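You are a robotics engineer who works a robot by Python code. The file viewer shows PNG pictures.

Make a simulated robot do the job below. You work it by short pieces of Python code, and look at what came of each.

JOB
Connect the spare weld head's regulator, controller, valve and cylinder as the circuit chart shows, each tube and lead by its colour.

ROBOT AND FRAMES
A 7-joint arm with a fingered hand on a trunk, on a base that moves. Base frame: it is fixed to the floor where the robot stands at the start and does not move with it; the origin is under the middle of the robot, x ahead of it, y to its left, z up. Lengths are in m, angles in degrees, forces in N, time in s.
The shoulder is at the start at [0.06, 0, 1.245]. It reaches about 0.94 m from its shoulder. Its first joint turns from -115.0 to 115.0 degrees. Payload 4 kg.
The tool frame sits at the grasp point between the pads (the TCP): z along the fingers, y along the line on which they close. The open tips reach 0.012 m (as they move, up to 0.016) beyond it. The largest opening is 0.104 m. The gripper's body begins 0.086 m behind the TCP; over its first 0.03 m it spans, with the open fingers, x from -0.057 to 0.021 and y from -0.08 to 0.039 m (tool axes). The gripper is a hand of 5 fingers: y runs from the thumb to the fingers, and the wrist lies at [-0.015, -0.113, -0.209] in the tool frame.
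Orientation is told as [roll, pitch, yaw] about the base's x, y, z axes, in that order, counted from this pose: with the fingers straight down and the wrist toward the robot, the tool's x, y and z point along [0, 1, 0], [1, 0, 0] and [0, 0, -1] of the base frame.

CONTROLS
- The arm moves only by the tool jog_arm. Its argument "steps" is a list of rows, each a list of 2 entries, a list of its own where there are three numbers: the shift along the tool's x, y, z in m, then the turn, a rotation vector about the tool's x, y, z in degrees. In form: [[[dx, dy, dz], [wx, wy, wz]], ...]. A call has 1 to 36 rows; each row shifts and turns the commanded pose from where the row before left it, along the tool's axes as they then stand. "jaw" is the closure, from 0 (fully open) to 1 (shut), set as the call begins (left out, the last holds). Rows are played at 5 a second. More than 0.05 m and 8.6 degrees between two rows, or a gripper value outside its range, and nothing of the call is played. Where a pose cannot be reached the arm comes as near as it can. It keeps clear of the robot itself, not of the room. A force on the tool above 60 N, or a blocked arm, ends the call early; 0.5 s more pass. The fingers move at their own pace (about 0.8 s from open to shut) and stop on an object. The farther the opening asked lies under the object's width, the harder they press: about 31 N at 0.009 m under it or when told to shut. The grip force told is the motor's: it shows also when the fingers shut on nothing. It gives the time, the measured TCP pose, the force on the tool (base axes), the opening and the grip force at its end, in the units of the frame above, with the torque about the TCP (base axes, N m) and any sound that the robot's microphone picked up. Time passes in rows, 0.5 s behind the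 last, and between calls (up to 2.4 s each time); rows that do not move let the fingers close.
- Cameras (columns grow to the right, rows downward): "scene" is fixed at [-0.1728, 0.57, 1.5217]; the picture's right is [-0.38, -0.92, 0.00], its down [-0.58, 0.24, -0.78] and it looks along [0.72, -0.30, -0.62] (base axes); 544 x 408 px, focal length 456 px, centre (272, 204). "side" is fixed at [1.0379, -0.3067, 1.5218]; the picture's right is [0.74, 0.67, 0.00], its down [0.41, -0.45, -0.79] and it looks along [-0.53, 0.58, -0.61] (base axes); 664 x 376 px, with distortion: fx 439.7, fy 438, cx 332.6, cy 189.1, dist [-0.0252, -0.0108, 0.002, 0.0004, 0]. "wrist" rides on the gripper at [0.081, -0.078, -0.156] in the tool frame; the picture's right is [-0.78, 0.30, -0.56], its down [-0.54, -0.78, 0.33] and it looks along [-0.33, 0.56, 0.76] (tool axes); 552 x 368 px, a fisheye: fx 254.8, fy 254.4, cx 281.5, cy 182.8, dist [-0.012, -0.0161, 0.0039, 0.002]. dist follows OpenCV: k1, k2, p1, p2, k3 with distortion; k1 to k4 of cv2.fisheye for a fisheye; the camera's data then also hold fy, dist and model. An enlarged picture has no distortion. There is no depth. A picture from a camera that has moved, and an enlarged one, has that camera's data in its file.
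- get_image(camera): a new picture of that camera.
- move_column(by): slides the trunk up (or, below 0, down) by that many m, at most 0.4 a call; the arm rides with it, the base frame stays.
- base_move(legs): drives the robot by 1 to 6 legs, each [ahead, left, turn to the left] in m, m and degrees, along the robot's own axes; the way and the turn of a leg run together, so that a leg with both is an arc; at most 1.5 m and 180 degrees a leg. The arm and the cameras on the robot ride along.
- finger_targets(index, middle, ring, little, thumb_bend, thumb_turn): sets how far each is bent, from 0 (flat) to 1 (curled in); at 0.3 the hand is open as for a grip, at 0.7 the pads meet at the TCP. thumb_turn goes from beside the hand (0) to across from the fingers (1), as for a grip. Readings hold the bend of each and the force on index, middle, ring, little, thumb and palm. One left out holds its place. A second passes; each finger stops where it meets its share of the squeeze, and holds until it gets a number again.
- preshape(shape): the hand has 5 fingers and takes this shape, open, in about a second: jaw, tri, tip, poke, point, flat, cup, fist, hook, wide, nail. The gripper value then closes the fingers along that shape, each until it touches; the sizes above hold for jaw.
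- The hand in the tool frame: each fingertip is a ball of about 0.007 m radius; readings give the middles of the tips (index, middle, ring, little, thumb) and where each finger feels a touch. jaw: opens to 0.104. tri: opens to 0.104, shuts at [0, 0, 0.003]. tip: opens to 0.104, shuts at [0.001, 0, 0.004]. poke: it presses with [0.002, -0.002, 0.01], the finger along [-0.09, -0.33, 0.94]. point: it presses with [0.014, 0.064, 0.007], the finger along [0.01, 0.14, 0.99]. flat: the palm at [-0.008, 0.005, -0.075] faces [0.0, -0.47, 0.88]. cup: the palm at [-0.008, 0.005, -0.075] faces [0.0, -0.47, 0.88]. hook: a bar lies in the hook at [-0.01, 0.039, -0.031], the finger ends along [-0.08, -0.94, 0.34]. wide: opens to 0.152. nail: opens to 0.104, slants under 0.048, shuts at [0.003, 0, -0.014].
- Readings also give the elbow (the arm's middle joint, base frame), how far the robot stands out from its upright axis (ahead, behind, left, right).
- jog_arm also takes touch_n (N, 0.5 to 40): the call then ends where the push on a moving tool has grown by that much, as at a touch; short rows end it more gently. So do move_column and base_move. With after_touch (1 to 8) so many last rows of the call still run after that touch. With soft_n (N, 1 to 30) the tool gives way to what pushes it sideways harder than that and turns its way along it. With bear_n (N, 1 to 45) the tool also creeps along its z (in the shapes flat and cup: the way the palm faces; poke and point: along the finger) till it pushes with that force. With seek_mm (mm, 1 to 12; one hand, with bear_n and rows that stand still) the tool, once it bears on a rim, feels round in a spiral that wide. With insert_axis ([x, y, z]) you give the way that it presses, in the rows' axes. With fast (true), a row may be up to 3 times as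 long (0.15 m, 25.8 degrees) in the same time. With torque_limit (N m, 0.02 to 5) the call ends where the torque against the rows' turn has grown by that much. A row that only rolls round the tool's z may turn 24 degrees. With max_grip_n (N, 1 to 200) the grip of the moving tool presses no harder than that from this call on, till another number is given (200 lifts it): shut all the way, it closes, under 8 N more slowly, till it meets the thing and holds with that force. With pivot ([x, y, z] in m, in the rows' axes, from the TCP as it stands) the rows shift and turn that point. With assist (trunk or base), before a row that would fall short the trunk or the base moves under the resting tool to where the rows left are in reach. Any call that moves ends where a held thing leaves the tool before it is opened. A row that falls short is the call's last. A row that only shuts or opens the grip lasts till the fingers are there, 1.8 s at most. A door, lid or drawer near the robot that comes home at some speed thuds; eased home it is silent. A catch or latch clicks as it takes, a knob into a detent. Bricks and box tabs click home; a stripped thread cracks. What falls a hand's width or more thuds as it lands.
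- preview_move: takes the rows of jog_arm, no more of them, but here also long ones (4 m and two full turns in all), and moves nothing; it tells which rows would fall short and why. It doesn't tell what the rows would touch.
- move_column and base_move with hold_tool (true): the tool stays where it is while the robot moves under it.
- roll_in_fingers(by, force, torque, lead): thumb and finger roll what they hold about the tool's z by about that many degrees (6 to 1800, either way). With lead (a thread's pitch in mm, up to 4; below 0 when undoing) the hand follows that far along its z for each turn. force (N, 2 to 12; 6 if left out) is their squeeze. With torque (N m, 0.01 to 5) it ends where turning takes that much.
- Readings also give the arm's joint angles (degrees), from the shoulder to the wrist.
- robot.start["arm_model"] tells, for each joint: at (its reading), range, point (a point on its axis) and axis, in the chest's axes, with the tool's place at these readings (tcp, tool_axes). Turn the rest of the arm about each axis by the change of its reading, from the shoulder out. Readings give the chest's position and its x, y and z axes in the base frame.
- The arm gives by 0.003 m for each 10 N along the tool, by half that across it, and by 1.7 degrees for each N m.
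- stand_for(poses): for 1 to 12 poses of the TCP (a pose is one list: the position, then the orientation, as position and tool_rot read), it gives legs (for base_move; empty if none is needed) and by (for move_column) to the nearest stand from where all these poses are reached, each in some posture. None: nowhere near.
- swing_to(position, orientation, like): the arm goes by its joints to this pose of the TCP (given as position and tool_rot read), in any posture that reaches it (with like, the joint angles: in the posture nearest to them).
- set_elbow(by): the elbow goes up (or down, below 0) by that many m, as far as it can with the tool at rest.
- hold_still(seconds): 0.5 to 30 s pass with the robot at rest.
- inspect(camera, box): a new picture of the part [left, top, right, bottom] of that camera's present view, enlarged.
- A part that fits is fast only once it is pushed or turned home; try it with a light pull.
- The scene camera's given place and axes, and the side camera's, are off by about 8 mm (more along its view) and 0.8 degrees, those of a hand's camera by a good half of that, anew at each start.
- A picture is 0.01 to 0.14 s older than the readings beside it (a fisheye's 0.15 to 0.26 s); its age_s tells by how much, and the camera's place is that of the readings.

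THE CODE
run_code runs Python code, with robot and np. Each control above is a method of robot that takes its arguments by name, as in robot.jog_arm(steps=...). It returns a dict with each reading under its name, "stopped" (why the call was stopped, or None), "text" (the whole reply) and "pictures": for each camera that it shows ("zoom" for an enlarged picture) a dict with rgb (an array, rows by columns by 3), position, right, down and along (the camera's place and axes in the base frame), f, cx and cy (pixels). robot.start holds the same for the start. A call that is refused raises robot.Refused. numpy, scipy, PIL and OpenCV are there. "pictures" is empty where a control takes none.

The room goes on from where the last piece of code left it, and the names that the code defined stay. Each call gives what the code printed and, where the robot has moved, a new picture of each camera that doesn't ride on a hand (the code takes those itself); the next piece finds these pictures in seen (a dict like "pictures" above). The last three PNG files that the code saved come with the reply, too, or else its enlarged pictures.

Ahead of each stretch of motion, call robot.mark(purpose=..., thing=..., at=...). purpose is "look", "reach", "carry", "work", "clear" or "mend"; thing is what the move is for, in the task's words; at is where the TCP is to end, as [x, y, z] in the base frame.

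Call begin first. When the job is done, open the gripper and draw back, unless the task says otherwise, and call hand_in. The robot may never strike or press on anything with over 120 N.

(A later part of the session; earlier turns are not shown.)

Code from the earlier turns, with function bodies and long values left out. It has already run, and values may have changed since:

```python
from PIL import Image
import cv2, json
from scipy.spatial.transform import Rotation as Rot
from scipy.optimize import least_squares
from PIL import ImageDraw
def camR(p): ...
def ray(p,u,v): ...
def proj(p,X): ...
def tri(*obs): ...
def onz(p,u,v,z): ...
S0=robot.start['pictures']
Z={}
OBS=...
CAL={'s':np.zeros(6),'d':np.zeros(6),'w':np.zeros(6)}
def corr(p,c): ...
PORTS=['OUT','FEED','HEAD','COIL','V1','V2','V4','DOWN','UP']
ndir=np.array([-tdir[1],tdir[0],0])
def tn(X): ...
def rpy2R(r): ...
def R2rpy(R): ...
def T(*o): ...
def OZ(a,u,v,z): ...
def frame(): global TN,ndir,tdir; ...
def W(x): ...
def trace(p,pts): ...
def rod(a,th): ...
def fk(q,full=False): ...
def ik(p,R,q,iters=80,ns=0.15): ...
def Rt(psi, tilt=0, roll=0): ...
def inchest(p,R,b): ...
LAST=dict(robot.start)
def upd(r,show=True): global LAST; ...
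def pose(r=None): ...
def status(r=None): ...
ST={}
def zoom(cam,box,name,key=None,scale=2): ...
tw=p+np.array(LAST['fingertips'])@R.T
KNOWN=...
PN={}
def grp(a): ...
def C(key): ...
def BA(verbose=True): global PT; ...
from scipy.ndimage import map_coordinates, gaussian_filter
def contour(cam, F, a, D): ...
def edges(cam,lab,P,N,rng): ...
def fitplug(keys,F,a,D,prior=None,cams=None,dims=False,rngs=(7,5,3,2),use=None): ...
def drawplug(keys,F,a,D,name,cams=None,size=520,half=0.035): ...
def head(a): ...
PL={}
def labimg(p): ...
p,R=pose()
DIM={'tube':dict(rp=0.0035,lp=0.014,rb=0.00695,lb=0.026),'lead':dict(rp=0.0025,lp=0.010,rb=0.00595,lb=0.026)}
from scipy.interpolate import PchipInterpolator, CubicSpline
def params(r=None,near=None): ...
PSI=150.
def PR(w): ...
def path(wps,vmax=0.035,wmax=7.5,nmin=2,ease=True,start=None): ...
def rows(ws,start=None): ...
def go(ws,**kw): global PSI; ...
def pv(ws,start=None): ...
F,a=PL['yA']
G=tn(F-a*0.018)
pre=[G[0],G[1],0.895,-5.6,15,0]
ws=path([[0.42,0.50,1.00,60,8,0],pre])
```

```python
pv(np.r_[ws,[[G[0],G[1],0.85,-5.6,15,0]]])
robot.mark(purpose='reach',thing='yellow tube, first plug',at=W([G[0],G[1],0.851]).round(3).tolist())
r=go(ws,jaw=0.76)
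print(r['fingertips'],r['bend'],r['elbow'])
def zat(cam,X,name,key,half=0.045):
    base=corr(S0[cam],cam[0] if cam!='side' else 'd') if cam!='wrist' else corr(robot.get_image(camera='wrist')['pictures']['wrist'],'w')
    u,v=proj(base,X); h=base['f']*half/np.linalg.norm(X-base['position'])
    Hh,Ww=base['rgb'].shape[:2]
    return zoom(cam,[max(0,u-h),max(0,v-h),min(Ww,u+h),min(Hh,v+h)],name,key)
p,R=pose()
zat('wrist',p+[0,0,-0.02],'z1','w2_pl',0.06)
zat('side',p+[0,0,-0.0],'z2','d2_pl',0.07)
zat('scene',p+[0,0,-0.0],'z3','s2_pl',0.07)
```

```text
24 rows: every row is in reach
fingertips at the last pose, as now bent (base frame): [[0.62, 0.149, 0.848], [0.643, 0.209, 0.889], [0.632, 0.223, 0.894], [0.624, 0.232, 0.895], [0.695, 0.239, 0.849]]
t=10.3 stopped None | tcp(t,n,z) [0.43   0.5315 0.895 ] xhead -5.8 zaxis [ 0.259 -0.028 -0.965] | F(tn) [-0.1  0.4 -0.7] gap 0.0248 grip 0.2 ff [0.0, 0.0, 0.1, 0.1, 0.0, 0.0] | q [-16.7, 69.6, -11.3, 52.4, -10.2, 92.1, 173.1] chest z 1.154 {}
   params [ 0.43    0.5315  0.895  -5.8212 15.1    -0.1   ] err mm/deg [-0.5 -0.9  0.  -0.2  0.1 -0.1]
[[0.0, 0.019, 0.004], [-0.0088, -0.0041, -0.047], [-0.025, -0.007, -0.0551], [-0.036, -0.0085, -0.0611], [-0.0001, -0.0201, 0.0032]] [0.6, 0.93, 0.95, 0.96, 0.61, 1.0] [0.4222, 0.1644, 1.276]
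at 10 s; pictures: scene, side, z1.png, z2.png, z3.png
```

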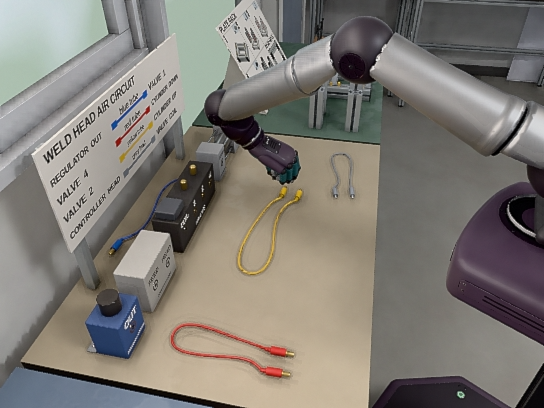

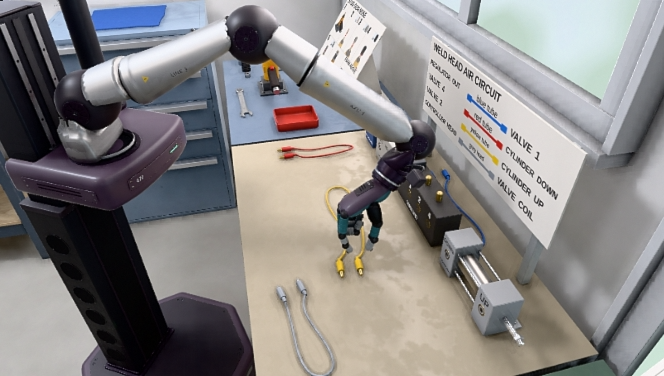

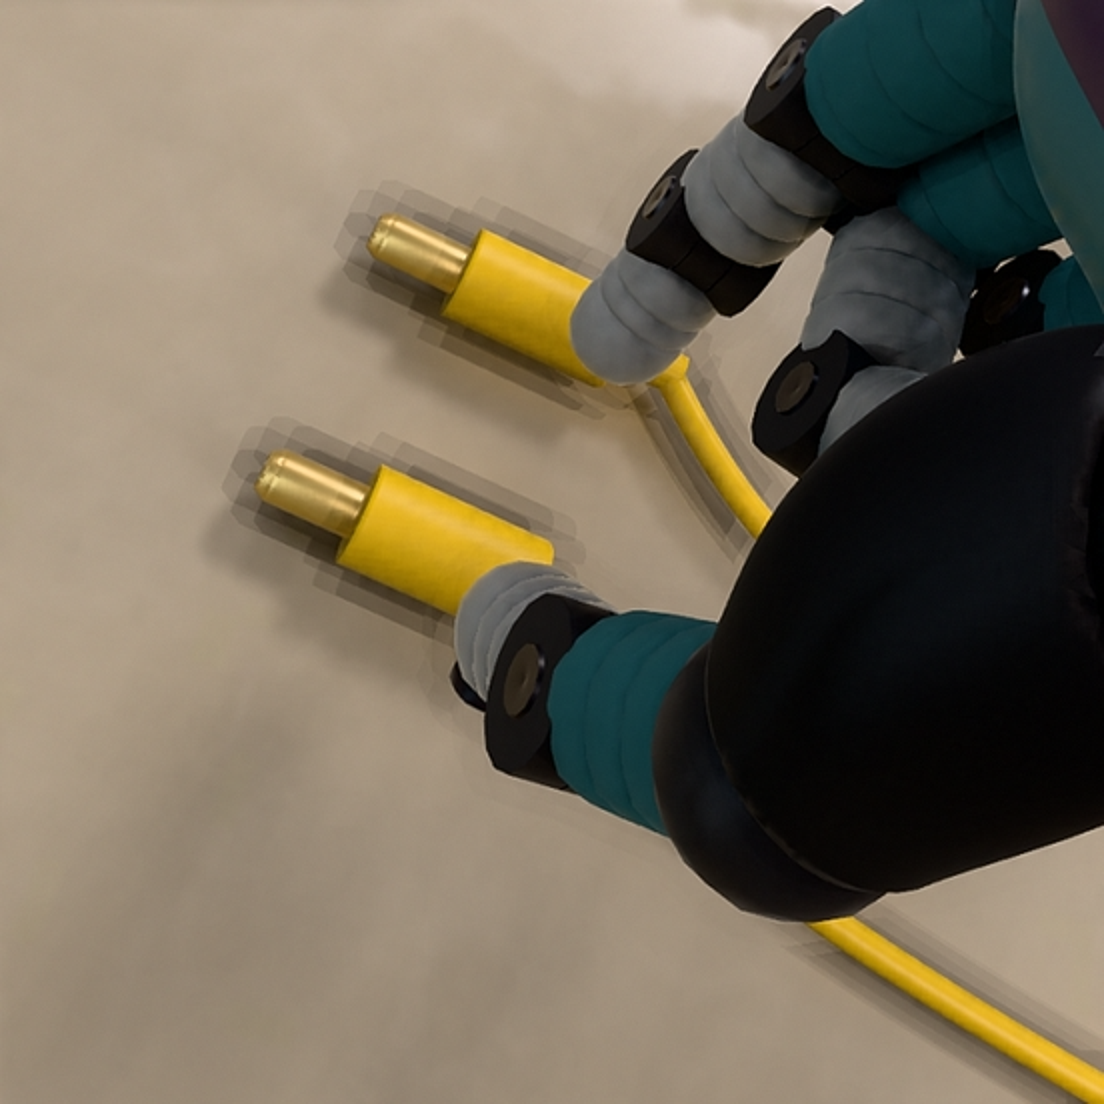

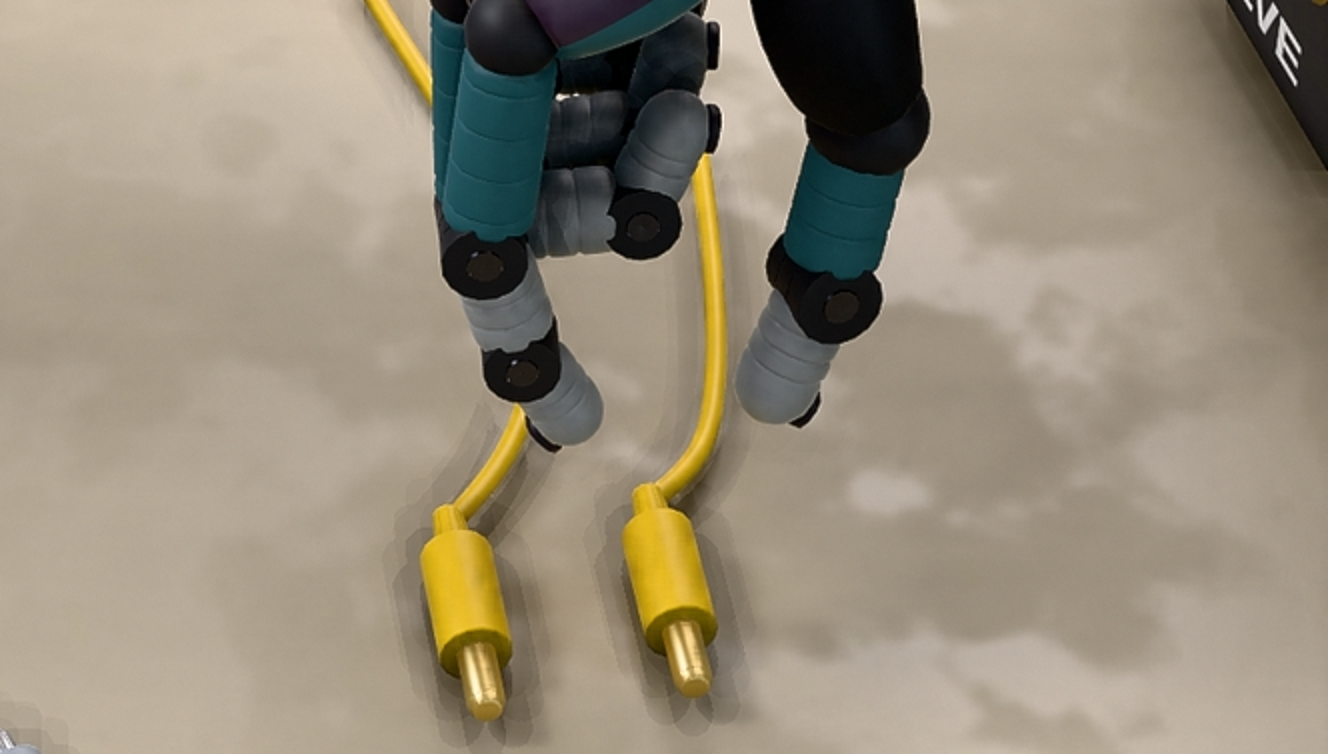

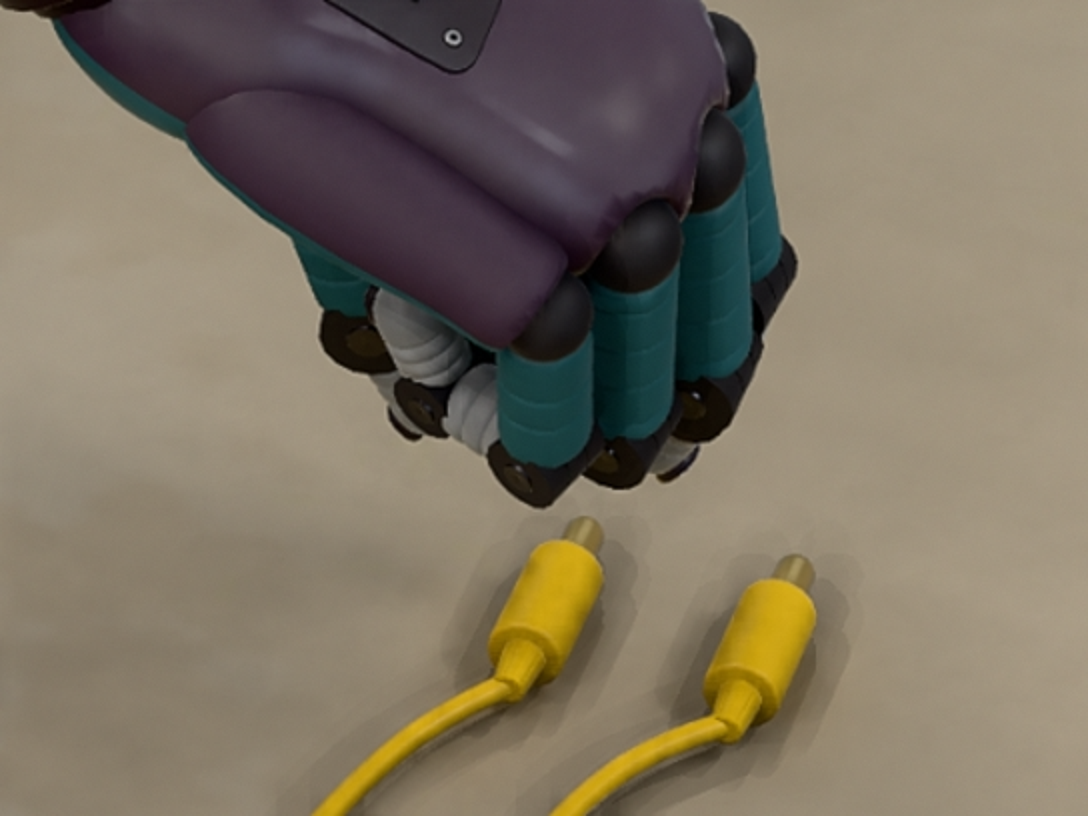

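```python
p,R=pose(); tw=p+np.array(LAST['fingertips'])@R.T
for key in ('w2_pl','d2_pl'): print(key,proj(C(key),tw[[0,4]])*2, proj(C(key),[PT['yAt'],PT['yBt']])*2, Z[key]['f'])
OBS['yAt'].append(('w2_pl',261,475)); OBS['yBt'].append(('w2_pl',373,237))
KNOWN+=[('w2_pl',628,327,tw[0],0.0007),('d2_pl',569,410,tw[0],0.0007),('d2_pl',776,385,tw[4],0.0007)]
BA(False)
for k in PORTS: print(k,tn(PT[k]))
for nm,out in (('yA','z1'),('yB','z2')):
    keys=['w2_pl','w1_yg','d2_pl','s2_pl']
    F,a,D,m=fitplug(keys,*PL[nm],DIM['tube'],rngs=(6,4,3,2)); PL[nm]=(F,a)
    print(nm,tn(F),head(a),m); drawplug(keys,F,a,D,out,size=400)
```

```text
w2_pl [[645.5312 313.8021]
 [544.3834 621.5176]] [[270.7495 462.8281]
 [379.5673 222.7408]] 879.5
d2_pl [[565.7257 408.7981]
 [774.2784 384.5832]] [[694.8067 686.9877]
 [487.5869 710.1416]] 2390.4
t heading -34.535894187262926
cost 22.9 227 sd V2 mm [0.8082 0.8468 0.9128]
s [ 2.8 -7.3  7. ] [0.3  0.12 0.25]
d [-1.5  4.  -1.5] [0.56 0.32 0.33]
w [ 0.6 -4.9 -6.9] [ 0.37 -0.07 -0.35]
w [-0.2 -0.1  0.2] [ 0.04 -0.02 -0.03]
w1 [-0.2  0.2 -0.3] [-0.05 -0.07 -0.02]
w2 [-0.  -0.2  0. ] [ 0.06 -0.01  0.  ]
OUT [-0.0368  0.6995  0.8852]
FEED [0.0582 0.6996 0.8852]
HEAD [0.1178 0.6996 0.8852]
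COIL [0.2181 0.6996 0.8852]
V1 [0.2778 0.6995 0.8852]
V2 [0.3327 0.6996 0.8852]
V4 [0.3875 0.6995 0.8852]
DOWN [0.4824 0.6995 0.8852]
UP [0.6222 0.6996 0.8852]
yA [0.4493 0.5297 0.8484] (-6.0, 0.2) 0.35555585308737286
yB [0.4452 0.4912 0.8479] (-5.7, -0.4) 0.3654121967616045
at 10 s; pictures: z1.png, z2.png
```

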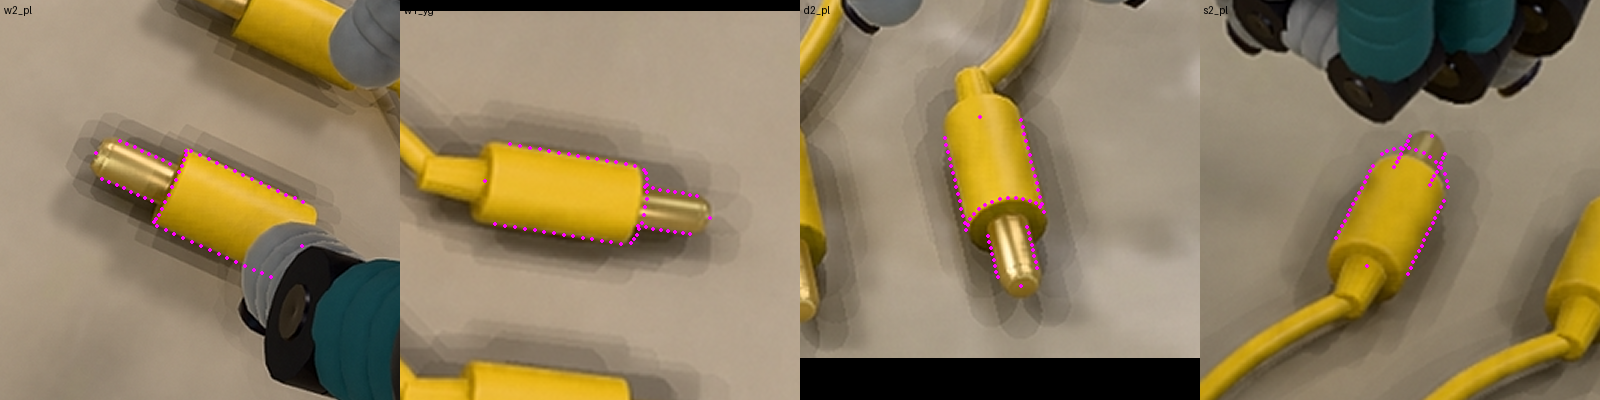

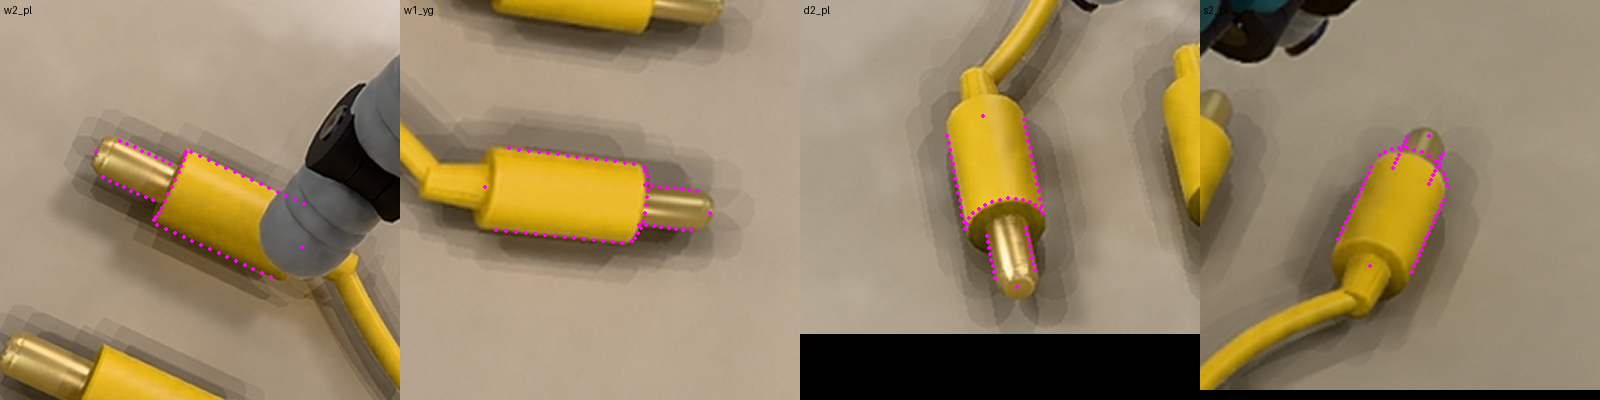

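```python
F,a=PL['yA']; G=tn(F-a*0.019); psi=head(a)[0]; print(G,psi)
ws=np.array([[G[0],G[1],z,psi,15,0] for z in (0.885,0.875,0.866,0.860,0.856,0.853,0.851,0.849,0.847)])
r=go(ws,touch_n=2.5)
print(r['fingertips']); print(r['text'])
p,R=pose()
zat('wrist',p,'z1','w3_pl',0.045)
zat('side',p,'z2','d3_pl',0.05)
```

```text
[0.4304 0.5317 0.8483] -6.0
t=13.3 stopped stopped in row 9: the force on the tool changed by as much as was asked; the commanded pose now lies on the row's line, as far along as the tool got | tcp(t,n,z) [0.4322 0.5339 0.8532] xhead -5.8 zaxis [ 0.256 -0.021 -0.966] | F(tn) [0.1 0.3 0.1] gap 0.0249 grip 0.1 ff [0.0, 0.0, 0.0, 0.0, 0.0, 0.0] | q [-17.8, 74.8, -14.5, 50.1, -6.4, 89.2, 172.5] chest z 1.1528 {}
   params [ 0.4322  0.5339  0.8532 -5.7641 14.9     0.3   ] err mm/deg [ 1.8  2.2  6.2  0.2 -0.1  0.3]
    ["stopped in row 9: the force on the tool changed by as much as was asked; the commanded pose now lies on the row's line, as far along as the tool got"]
[[0.0, 0.019, 0.004], [-0.0088, -0.0041, -0.047], [-0.025, -0.007, -0.0551], [-0.036, -0.0085, -0.0611], [-0.0001, -0.0201, 0.0032]]
time: 13.3
position: [0.6587, 0.1948, 0.8532]
tool_rot: [14.9, 0.3, -130.3]
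wrist_force: [0.2, 0.2, 0.1]
wrist_torque: [0.02, 0.01, 0.02]
finger_gap: 0.0249
finger_force: 0.1
shape: tip
bend: [0.6, 0.93, 0.95, 0.96, 0.6, 1.0]
finger forces: [0.0, 0.0, 0.0, 0.0, 0.0, 0.0]
fingertips: [[0.0, 0.019, 0.004], [-0.0088, -0.0041, -0.047], [-0.025, -0.007, -0.0551], [-0.036, -0.0085, -0.0611], [-0.0001, -0.0201, 0.0032]]
joint angles: [-17.8, 74.8, -14.5, 50.1, -6.4, 89.2, 172.5]
elbow: [0.4243, 0.1726, 1.2451]
joints allow a turn about the tool's z of: [20.0, -120.0]
trunk travel left (down, up): [-0.733, 0.257]
robot x, y, heading: [0.1248, -0.0763, 25.2]
stands out: [0.737, 0.276, 0.276, 0.276]
chest position: [0.1248, -0.0794, 1.1528]
chest axes: [[0.9031, 0.4294, -0.0022], [-0.4294, 0.9031, -0.0012], [0.0015, 0.002, 1.0]]
stopped in row 9: the force on the tool changed by as much as was asked; the commanded pose now lies on the row's line, as far along as the tool got
at 13 s; pictures: scene, side, z1.png, z2.png
```

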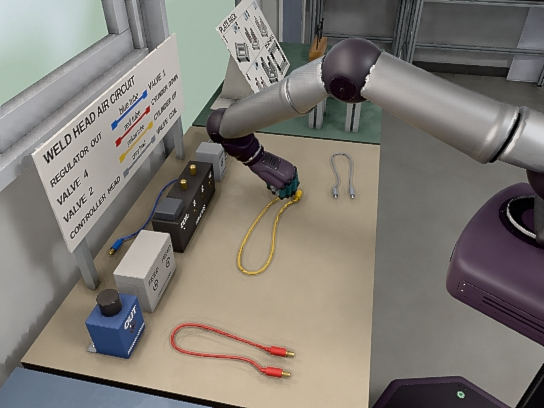

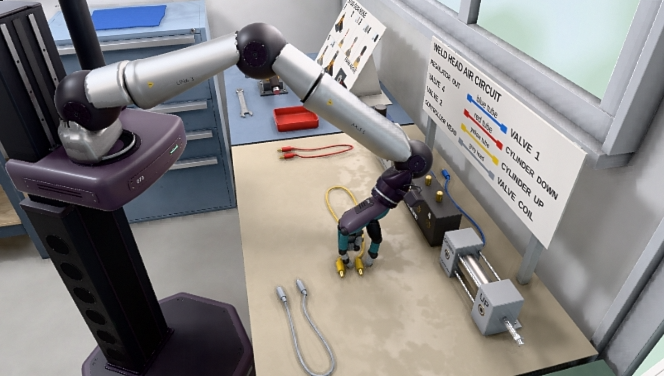

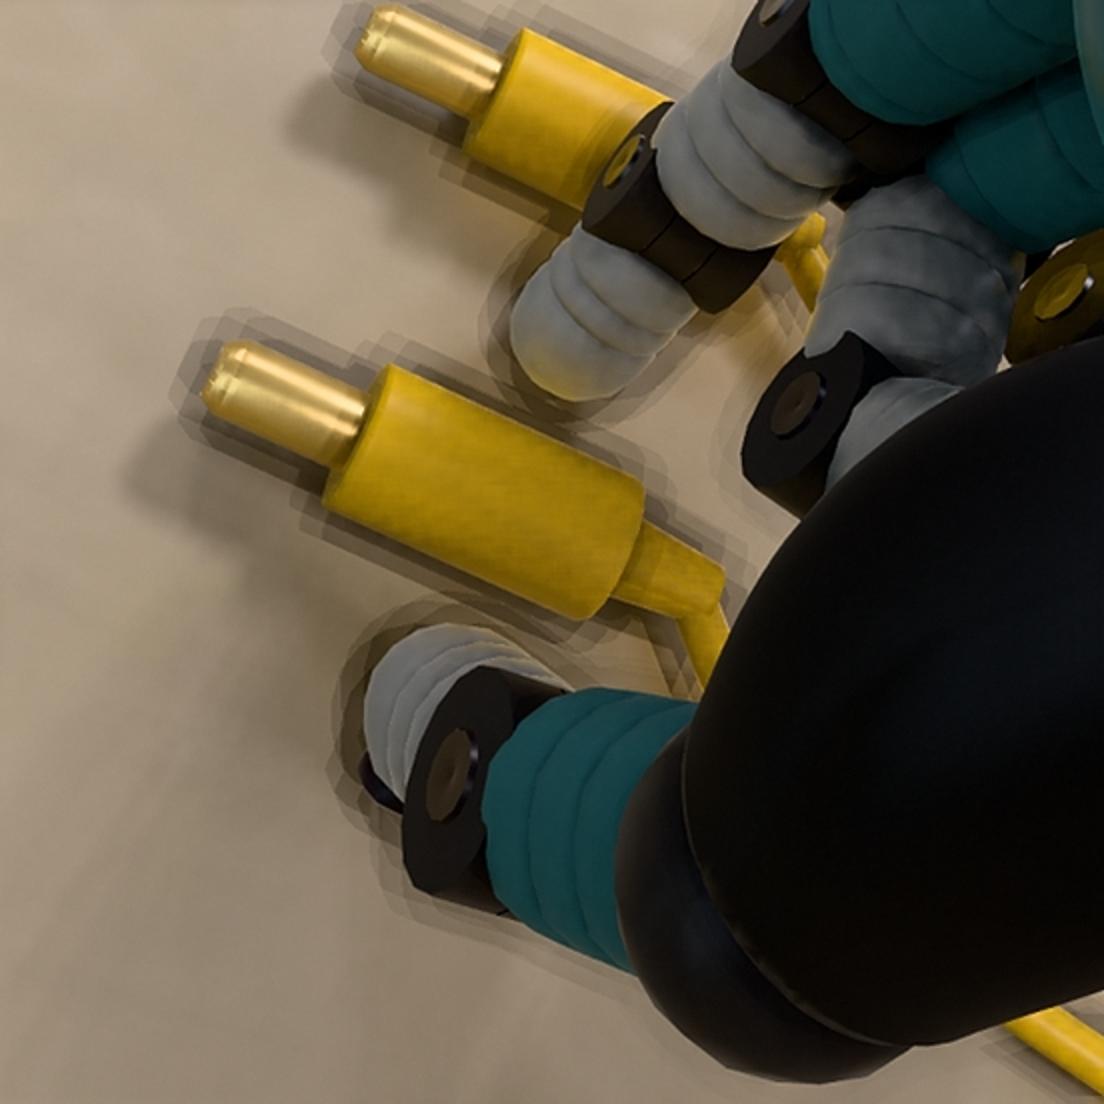

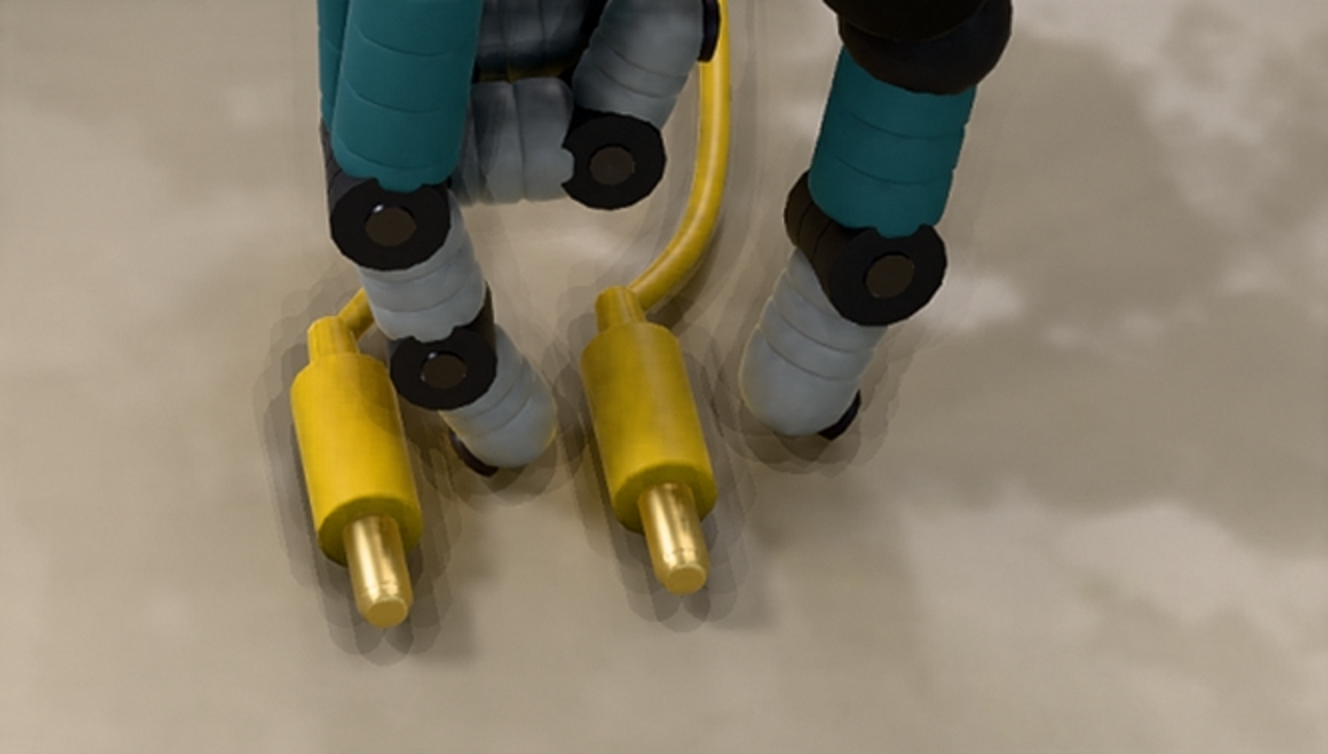

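```python
w=params(); w2=w.copy(); w2[0]-=0.002; w2[1]-=0.0016; w2[2]-=0.0012
r=go(np.array([w2]))
r=upd(robot.jog_arm(steps=[[[0,0,0],[0,0,0]]]*3,jaw=1.0)); print(r['text'])
p,R=pose()
zat('wrist',p,'z1','w4_pl',0.04)
zat('side',p,'z2','d4_pl',0.04)
```

```text
t=14.0 stopped None | tcp(t,n,z) [0.4285 0.5302 0.8518] xhead -5.8 zaxis [ 0.258 -0.019 -0.966] | F(tn) [0.8 0.4 4.5] gap 0.0252 grip 0.1 ff [1.5, 0.0, 0.0, 0.0, 2.4, 0.0] | q [-18.1, 74.3, -14.5, 51.2, -6.4, 88.5, 172.9] chest z 1.153 {}
   params [ 0.4285  0.5302  0.8518 -5.6641 15.      0.4   ] err mm/deg [-1.6 -2.1 -0.2  0.1  0.1  0.1]
    ['touch: [[-0.005, 0.02, 0.0122], -, -, -, [-0.0051, -0.0225, 0.0105]]']
t=15.2 stopped None | tcp(t,n,z) [0.429  0.5317 0.8535] xhead -5.8 zaxis [ 0.257 -0.017 -0.966] | F(tn) [0.7 0.8 3.8] gap 0.007 grip 30.6 ff [22.0, 0.0, 0.1, 0.1, 24.4, 0.0] | q [-18.1, 74.2, -14.5, 51.3, -6.4, 88.4, 172.9] chest z 1.1529 {}
time: 15.2
position: [0.6548, 0.1948, 0.8535]
tool_rot: [14.9, 0.5, -130.2]
wrist_force: [1.0, 0.3, 3.8]
mean force: [0.84, 0.6, 4.47]
wrist_torque: [0.03, -0.04, -0.02]
finger_gap: 0.007
finger_force: 30.6
shape: tip
bend: [0.68, 0.94, 0.96, 0.97, 0.67, 1.0]
finger forces: [22.0, 0.0, 0.1, 0.1, 24.4, 0.0]
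fingertips: [[0.0009, 0.0087, 0.0037], [-0.0087, -0.0027, -0.0492], [-0.0253, -0.0062, -0.0572], [-0.0356, -0.0081, -0.0631], [0.0018, -0.0133, 0.003]]
touch: [[0.001, 0.0045, 0.0036], -, -, -, [-0.0007, -0.0087, 0.0047]]
joint angles: [-18.1, 74.2, -14.5, 51.3, -6.4, 88.4, 172.9]
elbow: [0.4191, 0.1784, 1.251]
joints allow a turn about the tool's z of: [20.0, -120.0]
trunk travel left (down, up): [-0.733, 0.257]
robot x, y, heading: [0.1248, -0.0763, 25.2]
stands out: [0.733, 0.276, 0.276, 0.276]
chest position: [0.1246, -0.0794, 1.1529]
chest axes: [[0.9031, 0.4294, -0.002], [-0.4294, 0.9031, -0.0012], [0.0013, 0.002, 1.0]]
at 15 s; pictures: scene, side, z1.png, z2.png
```

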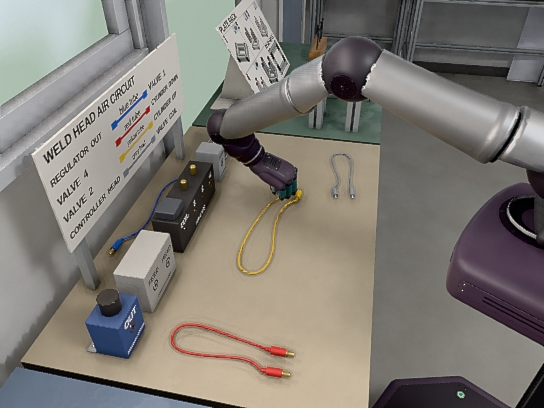

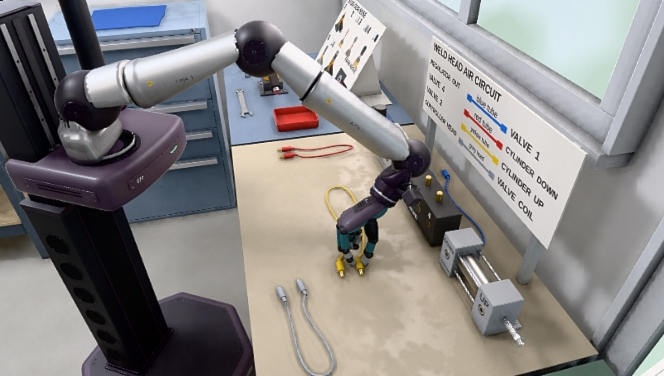

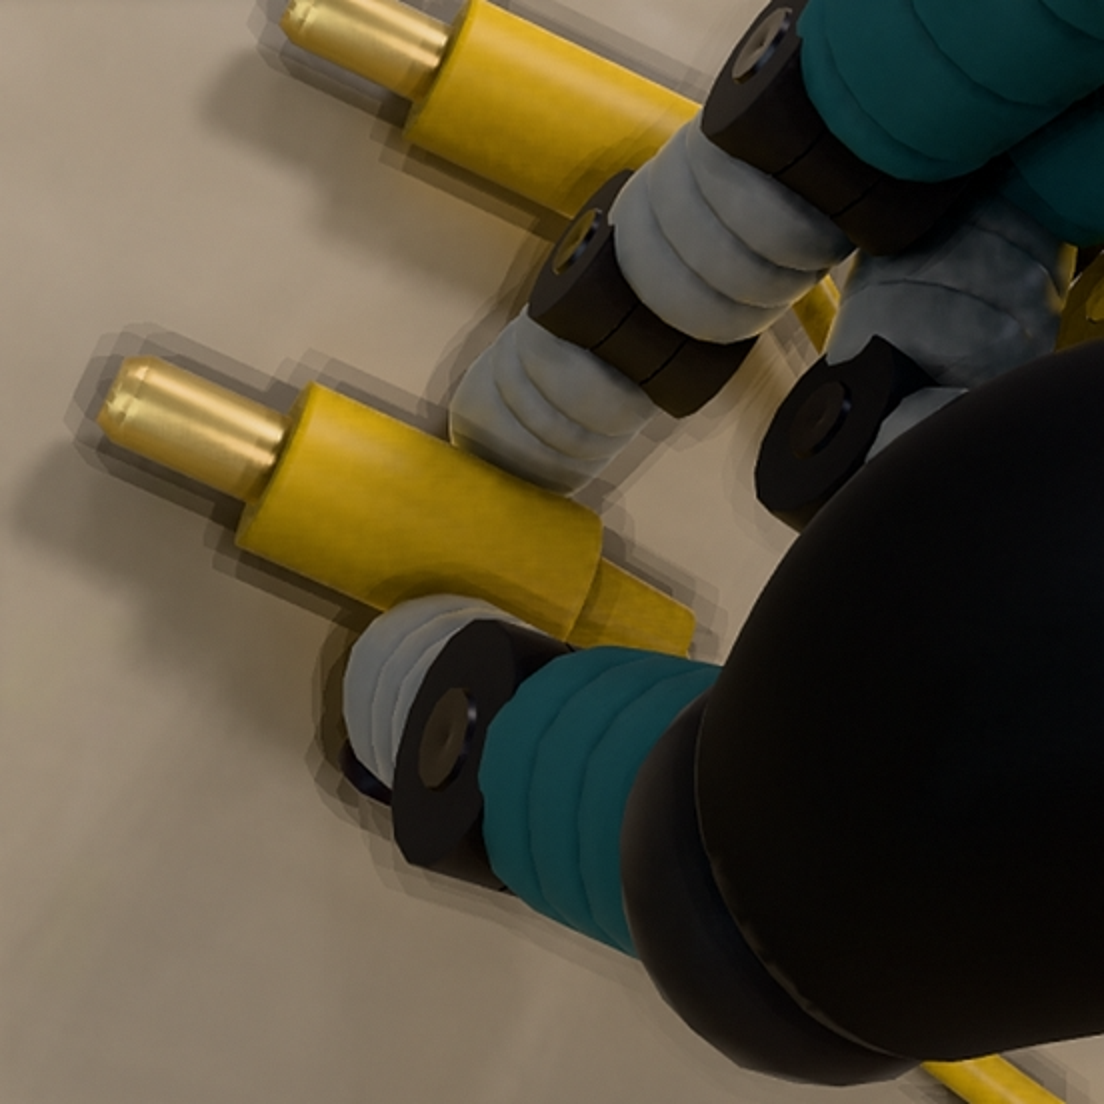

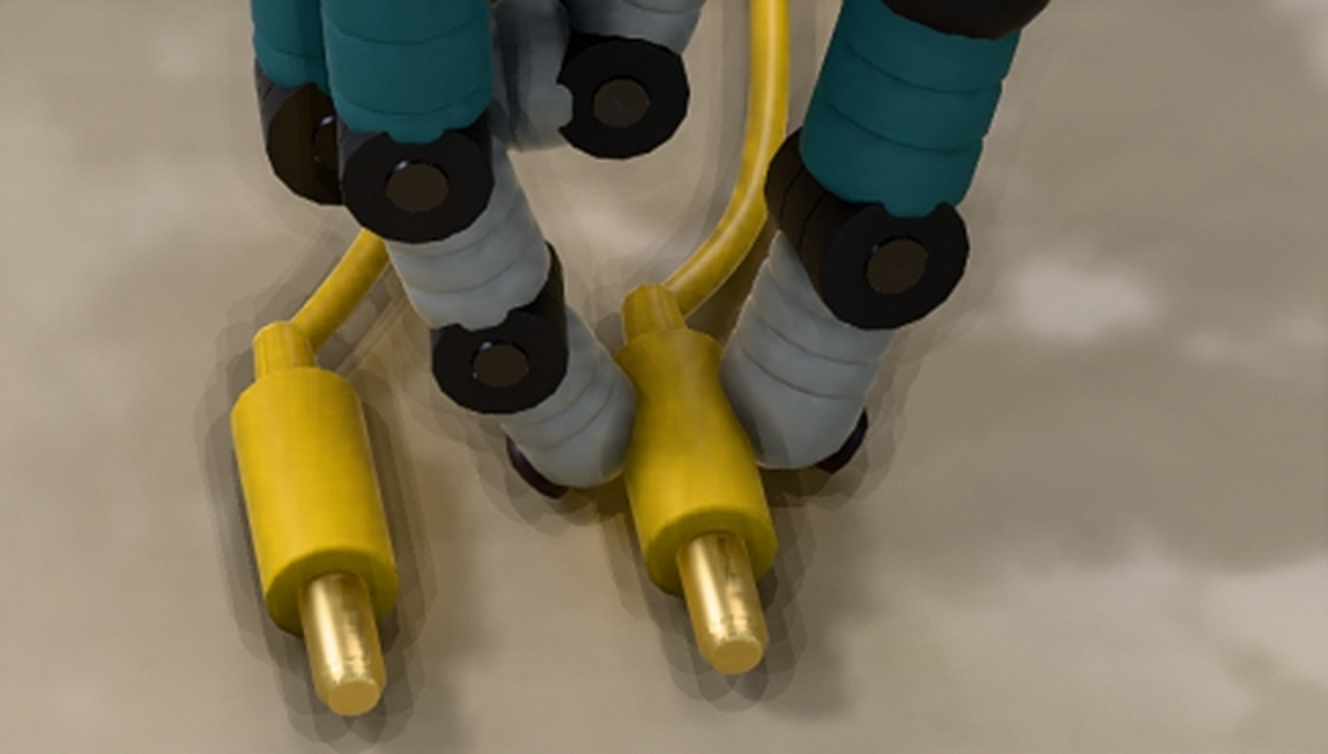

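```python
def inhand(F,a,r=None):
    p,R=pose(r); return R.T@(F-p),R.T@a
def fromhand(H,r=None):
    p,R=pose(r); return p+R@H[0],R@H[1]
def frontonly(k,c,P,L):
    return np.ones(len(P))
keys=['w4_pl','d4_pl']
F,a,D,m=fitplug(keys,*PL['yA'],DIM['tube'],rngs=(14,10,6,4,3,2)); print(tn(F),head(a),m); drawplug(keys,F,a,D,'z1')
H=inhand(F,a); print(H)
def aim(H,port,standoff,D,tilt=None,roll=0,dt=0,dz=0):
    # TCP parameters that put the pin on the port's axis, its tip standoff in front of the face
    def f(x): return (Rt(x[0],x[1],roll)@H[1])[[0,2]]
    s=least_squares(f,[90,15]); psi,ti=s.x
    Rl=Rt(psi,ti,roll); Fl=tn(PT[port])+[dt,-standoff-D['lp'],dz]
    return np.r_[Fl-Rl@H[0],psi,ti,roll]
tg=aim(H,'V2',0.03,DIM['tube']); print(tg)
w=params()
ws=path([[w[0]-0.004,w[1]+0.002,0.89,2,15,0],[0.365,0.585,0.905,60,15,0],tg],vmax=0.025); pv(ws)
```

```text
[0.4497 0.5305 0.8483] (-4.4, -4.5) 0.20532322480335174
(array([ 0.0187, -0.0008,  0.0103]), array([ 0.9428, -0.021 ,  0.3326]))
[ 0.3331  0.6345  0.8888 88.7957 19.4306  0.    ]
16 rows: every row is in reach
fingertips at the last pose, as now bent (base frame): [[0.643, 0.33, 0.882], [0.616, 0.316, 0.929], [0.603, 0.303, 0.931], [0.595, 0.294, 0.934], [0.624, 0.343, 0.883]]
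at 15 s; pictures: scene, side, z1.png
```

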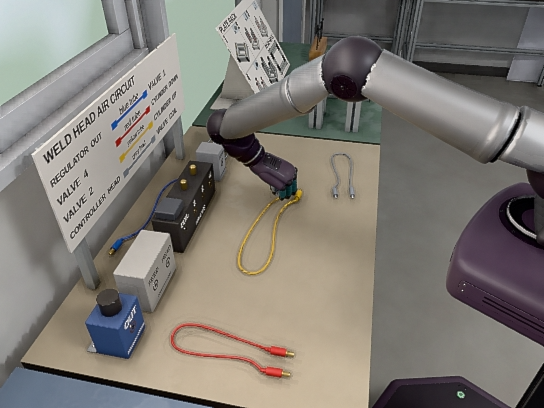

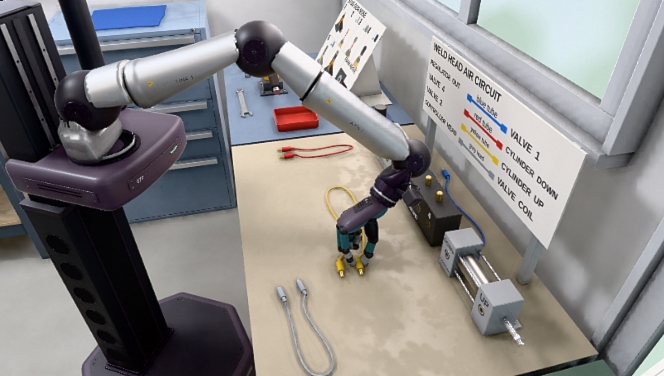

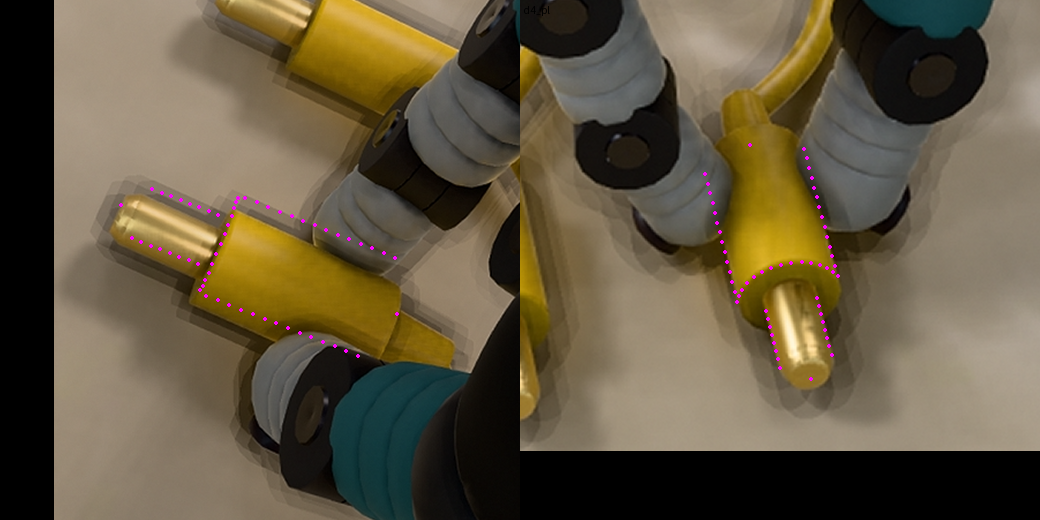

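```python
ST['w_yg']=robot.start
Ms=[]
for k in ('w_yg','w1_yg','w2_pl','w3_pl','w4_pl'):
    p,R=pose(ST[k]); Ms.append((R.T@(Z[k]['position']-p),R.T@camR(Z[k]))); print(k,Ms[-1][0],Rot.from_matrix(Ms[-1][1]).as_rotvec(degrees=True))
print(robot.start['pictures']['wrist'].keys())
import os; print(os.listdir('.'))
```

```text
w_yg [ 0.0824 -0.0783 -0.1575] [-38.8153  38.5359 143.5904]
w1_yg [ 0.082  -0.077  -0.1564] [-38.6179  38.6018 143.6262]
w2_pl [ 0.082  -0.0785 -0.1559] [-38.5823  38.4509 143.5775]
w3_pl [ 0.082  -0.0774 -0.1559] [-38.5324  38.6903 143.6405]
w4_pl [ 0.0813 -0.0778 -0.154 ] [-38.575   38.5036 143.8191]
dict_keys(['position', 'right', 'down', 'along', 'f', 'cx', 'cy', 'fy', 'dist', 'model', 'age_s', 'rgb'])
['now.json', '.link', '.new', '.mark', '.shown', 'z3.png', 'z1.png', 'printed.txt', 'pics', 'z2.png']
at 15 s; pictures: none, as the robot has not moved
```

```python
for k in Z:
    if k not in ST: ST[k]=robot.start
MP0=np.array([0.0815,-0.0778,-0.156]); MR0=Rot.from_matrix([m[1] for m in Ms]).mean().as_matrix()
def sid(k): return ST[k]['time']
SN={}   # per-state pose offsets (base frame)
def spose(r,sn=None):
    p,R=pose(r); x=SN.get(r['time'],np.zeros(6)) if sn is None else sn
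    return p+x[:3],Rot.from_rotvec(x[3:]).as_matrix()@R
def wtool(pic,cal=None):
    q=dict(pic); q['position']=MP0; q['right'],q['down'],q['along']=MR0.T
    return corr(q,CAL['w'] if cal is None else cal)
def toworld(c,p,R):
    q=dict(c); q['position']=p+R@c['position']
    for k in ('right','down','along'): q[k]=R@c[k]
    return q
def C(key):
    if key[0]=='w': return toworld(wtool(Z[key]),*spose(ST[key]))
    return corr(Z[key],key[0])
def CT(key):   # camera in the tool frame
    if key[0]=='w': return wtool(Z[key])
    p,R=spose(ST[key]); return toworld(C(key),-R.T@p,R.T)
TIPS=[('s_hand0',u,v,i,.0012) for i,(u,v) in enumerate([(243,518),(311,511),(377,479),(461,386),(634,707)])]+[('d_hand0',u,v,i,.0012) for i,(u,v) in enumerate([(821,610),(769,644),(715,654),(638,602)])]
TIPS+=[('d_hand1',969,654,0,.0007),('d_hand1',438,564,4,.0007),('s_hand1',234,657,0,.0007),('s_hand1',483,541,1,.001),('w2_pl',628,327,0,.0005),('d2_pl',569,410,0,.0005),('d2_pl',776,385,4,.0005),
 ('w3_pl',577,336,0,.0005),('d3_pl',507,418,0,.0005),('d3_pl',797,381,4,.0005)]
OBS['yAt'].append(('w3_pl',210,372)); OBS['yBt'].append(('w3_pl',364,30)); OBS['yBt'].append(('d3_pl',389,612)); OBS['yAt'].append(('d3_pl',686,579))
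def BA(verbose=False):
    global PT
    names=list(OBS); X0=np.array([PT[k] if k in PT else tri(*[(C(a),u/2,v/2) for a,u,v in OBS[k]])[0] for k in names])
    gs=sorted({sid(a) for k in names for a,u,v in OBS[k] if a[0]=='w'}|{sid(t[0]) for t in TIPS}); ng=len(gs)
    def res(x):
        cal={'s':x[:6],'d':x[6:12],'w':x[12:18]}; sn={g:x[18+6*i:24+6*i] for i,g in enumerate(gs)}; X=x[18+6*ng:].reshape(-1,3); r=[]
        cams={};sp={}
        def P_(a):
            if sid(a) not in sp: sp[sid(a)]=spose(ST[a],sn[sid(a)])
            return sp[sid(a)]
        def cam(a):
            if a not in cams: cams[a]=toworld(wtool(Z[a],cal['w']),*P_(a)) if a[0]=='w' else corr(Z[a],cal[a[0]])
            return cams[a]
        for i,k in enumerate(names):
            for a,u,v in OBS[k]: r+=list((proj(cam(a),X[i])-np.array([u,v])/2)/(0.5 if k in PORTS else 1.5))
        for a,u,v,i,s in TIPS:
            p,R=P_(a); o,d=ray(cam(a),u/2,v/2); w=p+R@np.array(ST[a]['fingertips'][i])-o; r+=list((w-d*(w@d))/s)
        for c,s in (('s',1),('d',1),('w',.7)):
            r+=list(cal[c][:3]/(np.array([.005,.005,.008])*s))+list(cal[c][3:]/(np.radians(.55)*s))
        for g in gs: r+=list(sn[g][:3]/0.0008)+list(sn[g][3:]/np.radians(0.12))
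        zs=np.array([X[names.index(k),2] for k in PORTS]); r+=list((zs-zs.mean())/0.0001)
        return np.array(r)
    s=least_squares(res,np.r_[CAL['s'],CAL['d'],CAL['w'],np.concatenate([SN.get(g,np.zeros(6)) for g in gs]),X0.ravel()],x_scale=0.01)
    x=s.x; CAL['s'],CAL['d'],CAL['w']=x[:6],x[6:12],x[12:18]
    for i,g in enumerate(gs): SN[g]=x[18+6*i:24+6*i]
    PT={k:x[18+6*ng:].reshape(-1,3)[i] for i,k in enumerate(names)}
    cov=np.linalg.inv(s.jac.T@s.jac); sd_=np.sqrt(np.diag(cov)); i=18+6*ng+3*names.index('V2')
    frame()
    print('cost',round(s.cost,1),len(s.fun),'sd V2 mm',sd_[i:i+3]*1000,'sd mount',sd_[12:15]*1000)
    for c in CAL: print(c,(CAL[c][:3]*1000).round(1),np.degrees(CAL[c][3:]).round(2))
    for g in gs: print(g,(TN.T@SN[g][:3]*1000).round(1),np.degrees(SN[g][3:]).round(2))
    for k in (names if verbose else ['OUT','V2','UP']): print(k,tn(PT[k]),[tuple(np.round(proj(C(a),PT[k])*2-[u,v],0).tolist()) for a,u,v in OBS[k]])
BA()
def fithand(key,H,D,rngs=(16,12,8,5,3,2),prior=True):
    # plug in the tool frame from one wrist picture; its axis passes between the two fingertips
    ft=np.array(ST[key]['fingertips']); mid=(ft[0]+ft[4])/2+[0,0.0005,0]
    def pr(F,a):
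        w=mid-F; w=w-a*(w@a); return [w[1]/0.001]
    def use(k,c,P,L):
        return np.array([1.0 if np.linalg.norm((X-mid)[[0,2]])>0.007 or l!='b' else 0.2 for X,l in zip(P,L)])
    F,a,_,m=fitplug([key],H[0],H[1],D,cams=[CT(key)],prior=pr if prior else None,rngs=rngs,use=use)
    w=mid-F; print('in hand F',F,'a',a,'tilt %.1f yaw %.1f'%(np.degrees(np.arctan2(a[2],a[0])),np.degrees(np.arcsin(a[1]))),'grip behind face %.4f'%(-w@a),'offset',w-a*(w@a),'res',round(m,2))
    return F,a
# check on the plug as it lay on the bench (level)
for k in ('w2_pl','w3_pl'):
    F,a,_,m=fitplug([k],*PL['yA'],DIM['tube'],rngs=(12,8,5,3,2)); print(k,tn(F),head(a),m)
H=fithand('w4_pl',(np.array([0.019,-0.002,0.009]),np.array([0.966,0,0.259])),DIM['tube'])
drawplug(['w4_pl','d4_pl'],*H,DIM['tube'],'z1',cams=[CT('w4_pl'),CT('d4_pl')])
```

```text
t heading -34.52515840311066
cost 24.5 250 sd V2 mm [0.8902 0.8577 0.8883] sd mount [0.5636 0.7318 0.9201]
s [ 2.6 -7.   5.1] [0.3  0.11 0.25]
d [-0.9  3.9 -2.8] [0.57 0.31 0.33]
w [ 1.1 -4.7 -7.6] [ 0.45 -0.13 -0.34]
0.0 [-0.  -0.1  0.4] [-0.07 -0.04  0.03]
4.5 [-0.5  0.4 -0.3] [ 0.04 -0.02  0.01]
10.3 [0.7 0.8 0.3] [ 0.01 -0.04  0.04]
13.3 [-0.4 -1.  -0.4] [-0.   -0.   -0.03]
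OUT [-0.0378  0.7002  0.8851] [(-0.0, 1.0), (-0.0, 0.0)]
V2 [0.3325 0.7002 0.8851] [(0.0, -0.0), (-0.0, 0.0), (-0.0, -0.0), (-0.0, 0.0)]
UP [0.6225 0.7003 0.8851] [(-0.0, -0.0), (-0.0, 0.0), (-0.0, 0.0), (0.0, -0.0)]
w2_pl [0.4495 0.5297 0.8482] (-4.8, 4.1) 0.049962112101063286
w3_pl [0.4495 0.5304 0.8478] (-4.1, 4.3) 0.2823754668245689
in hand F [ 0.0188 -0.002   0.0098] a [ 0.9809 -0.0305  0.1919] tilt 11.1 yaw -1.7 grip behind face 0.0184 offset [ 0.0006 -0.0004 -0.0029] res 0.2
at 15 s; pictures: z1.png
```

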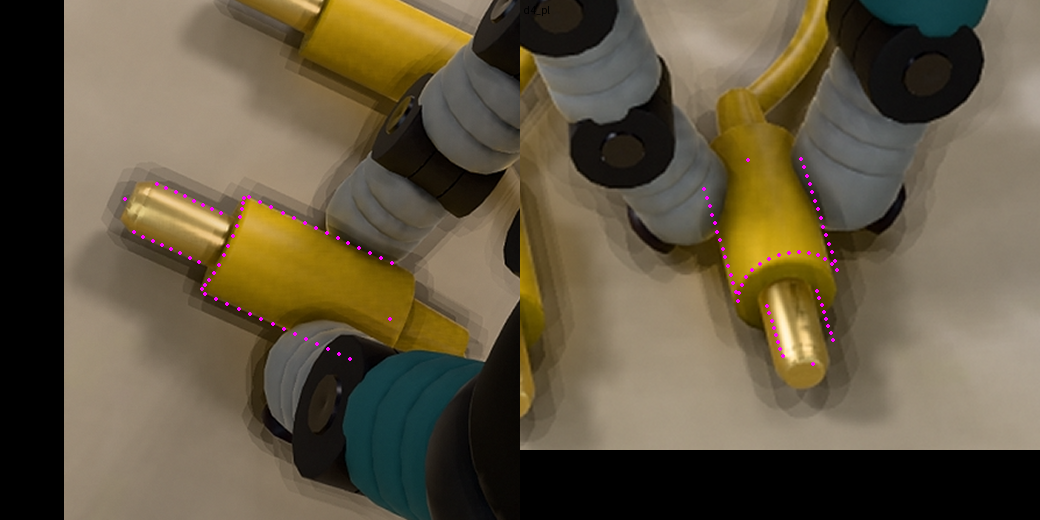

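```python
H=(np.array([0.0188,-0.002,0.0098]),np.array([0.966,-0.015,0.259])); H=(H[0],H[1]/np.linalg.norm(H[1]))
tg=aim(H,'V2',0.03,DIM['tube']); print(tg)
w=params()
ws=path([[w[0]-0.004,w[1]+0.002,0.89,2,15,0],[0.365,0.585,0.905,60,15,0],tg],vmax=0.025)
robot.mark(purpose='carry',thing='yellow tube to valve 2',at=W(aim(H,'V2',-0.014,DIM['tube'])[:3]).round(3).tolist())
r=go(ws); print(r['fingertips'])
NS=[4]
def look3(X,half=0.05,save=True):
    NS[0]+=1; n=NS[0]
    zat('wrist',X,'z1' if save else None,'w%d_p'%n,half); zat('side',X,'z2' if save else None,'d%d_p'%n,half); zat('scene',X,'z3' if save else None,'s%d_p'%n,half)
    return ['w%d_p'%n,'d%d_p'%n,'s%d_p'%n]
K=look3(PT['V2']-ndir*0.03)
```

```text
[ 0.3342  0.6355  0.8897 89.1407 15.0089  0.    ]
t=18.9 stopped None | tcp(t,n,z) [0.3327 0.6337 0.887 ] xhead 89.2 zaxis [ 0.011  0.254 -0.967] | F(tn) [-0.5 -0.1  0.7] gap 0.0047 grip 14.3 ff [13.2, 0.0, 0.1, 0.0, 13.1, 0.1] | q [-35.4, 56.3, -14.7, 84.5, -47.0, 35.2, 132.4] chest z 1.1533 {}
   params [ 0.3327  0.6337  0.887  89.1252 14.7    -0.4   ] err mm/deg [-1.4 -1.8 -2.7 -0.  -0.3 -0.4]
    ['touch: [[0.0008, 0.0045, 0.0053], -, -, -, [0.0005, -0.0083, 0.0046]]']
[[0.0009, 0.0087, 0.0037], [-0.0087, -0.0013, -0.0592], [-0.0254, -0.0038, -0.0663], [-0.0366, -0.0053, -0.0699], [0.0018, -0.0133, 0.003]]
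at 19 s; pictures: scene, side, z1.png, z2.png, z3.png
```

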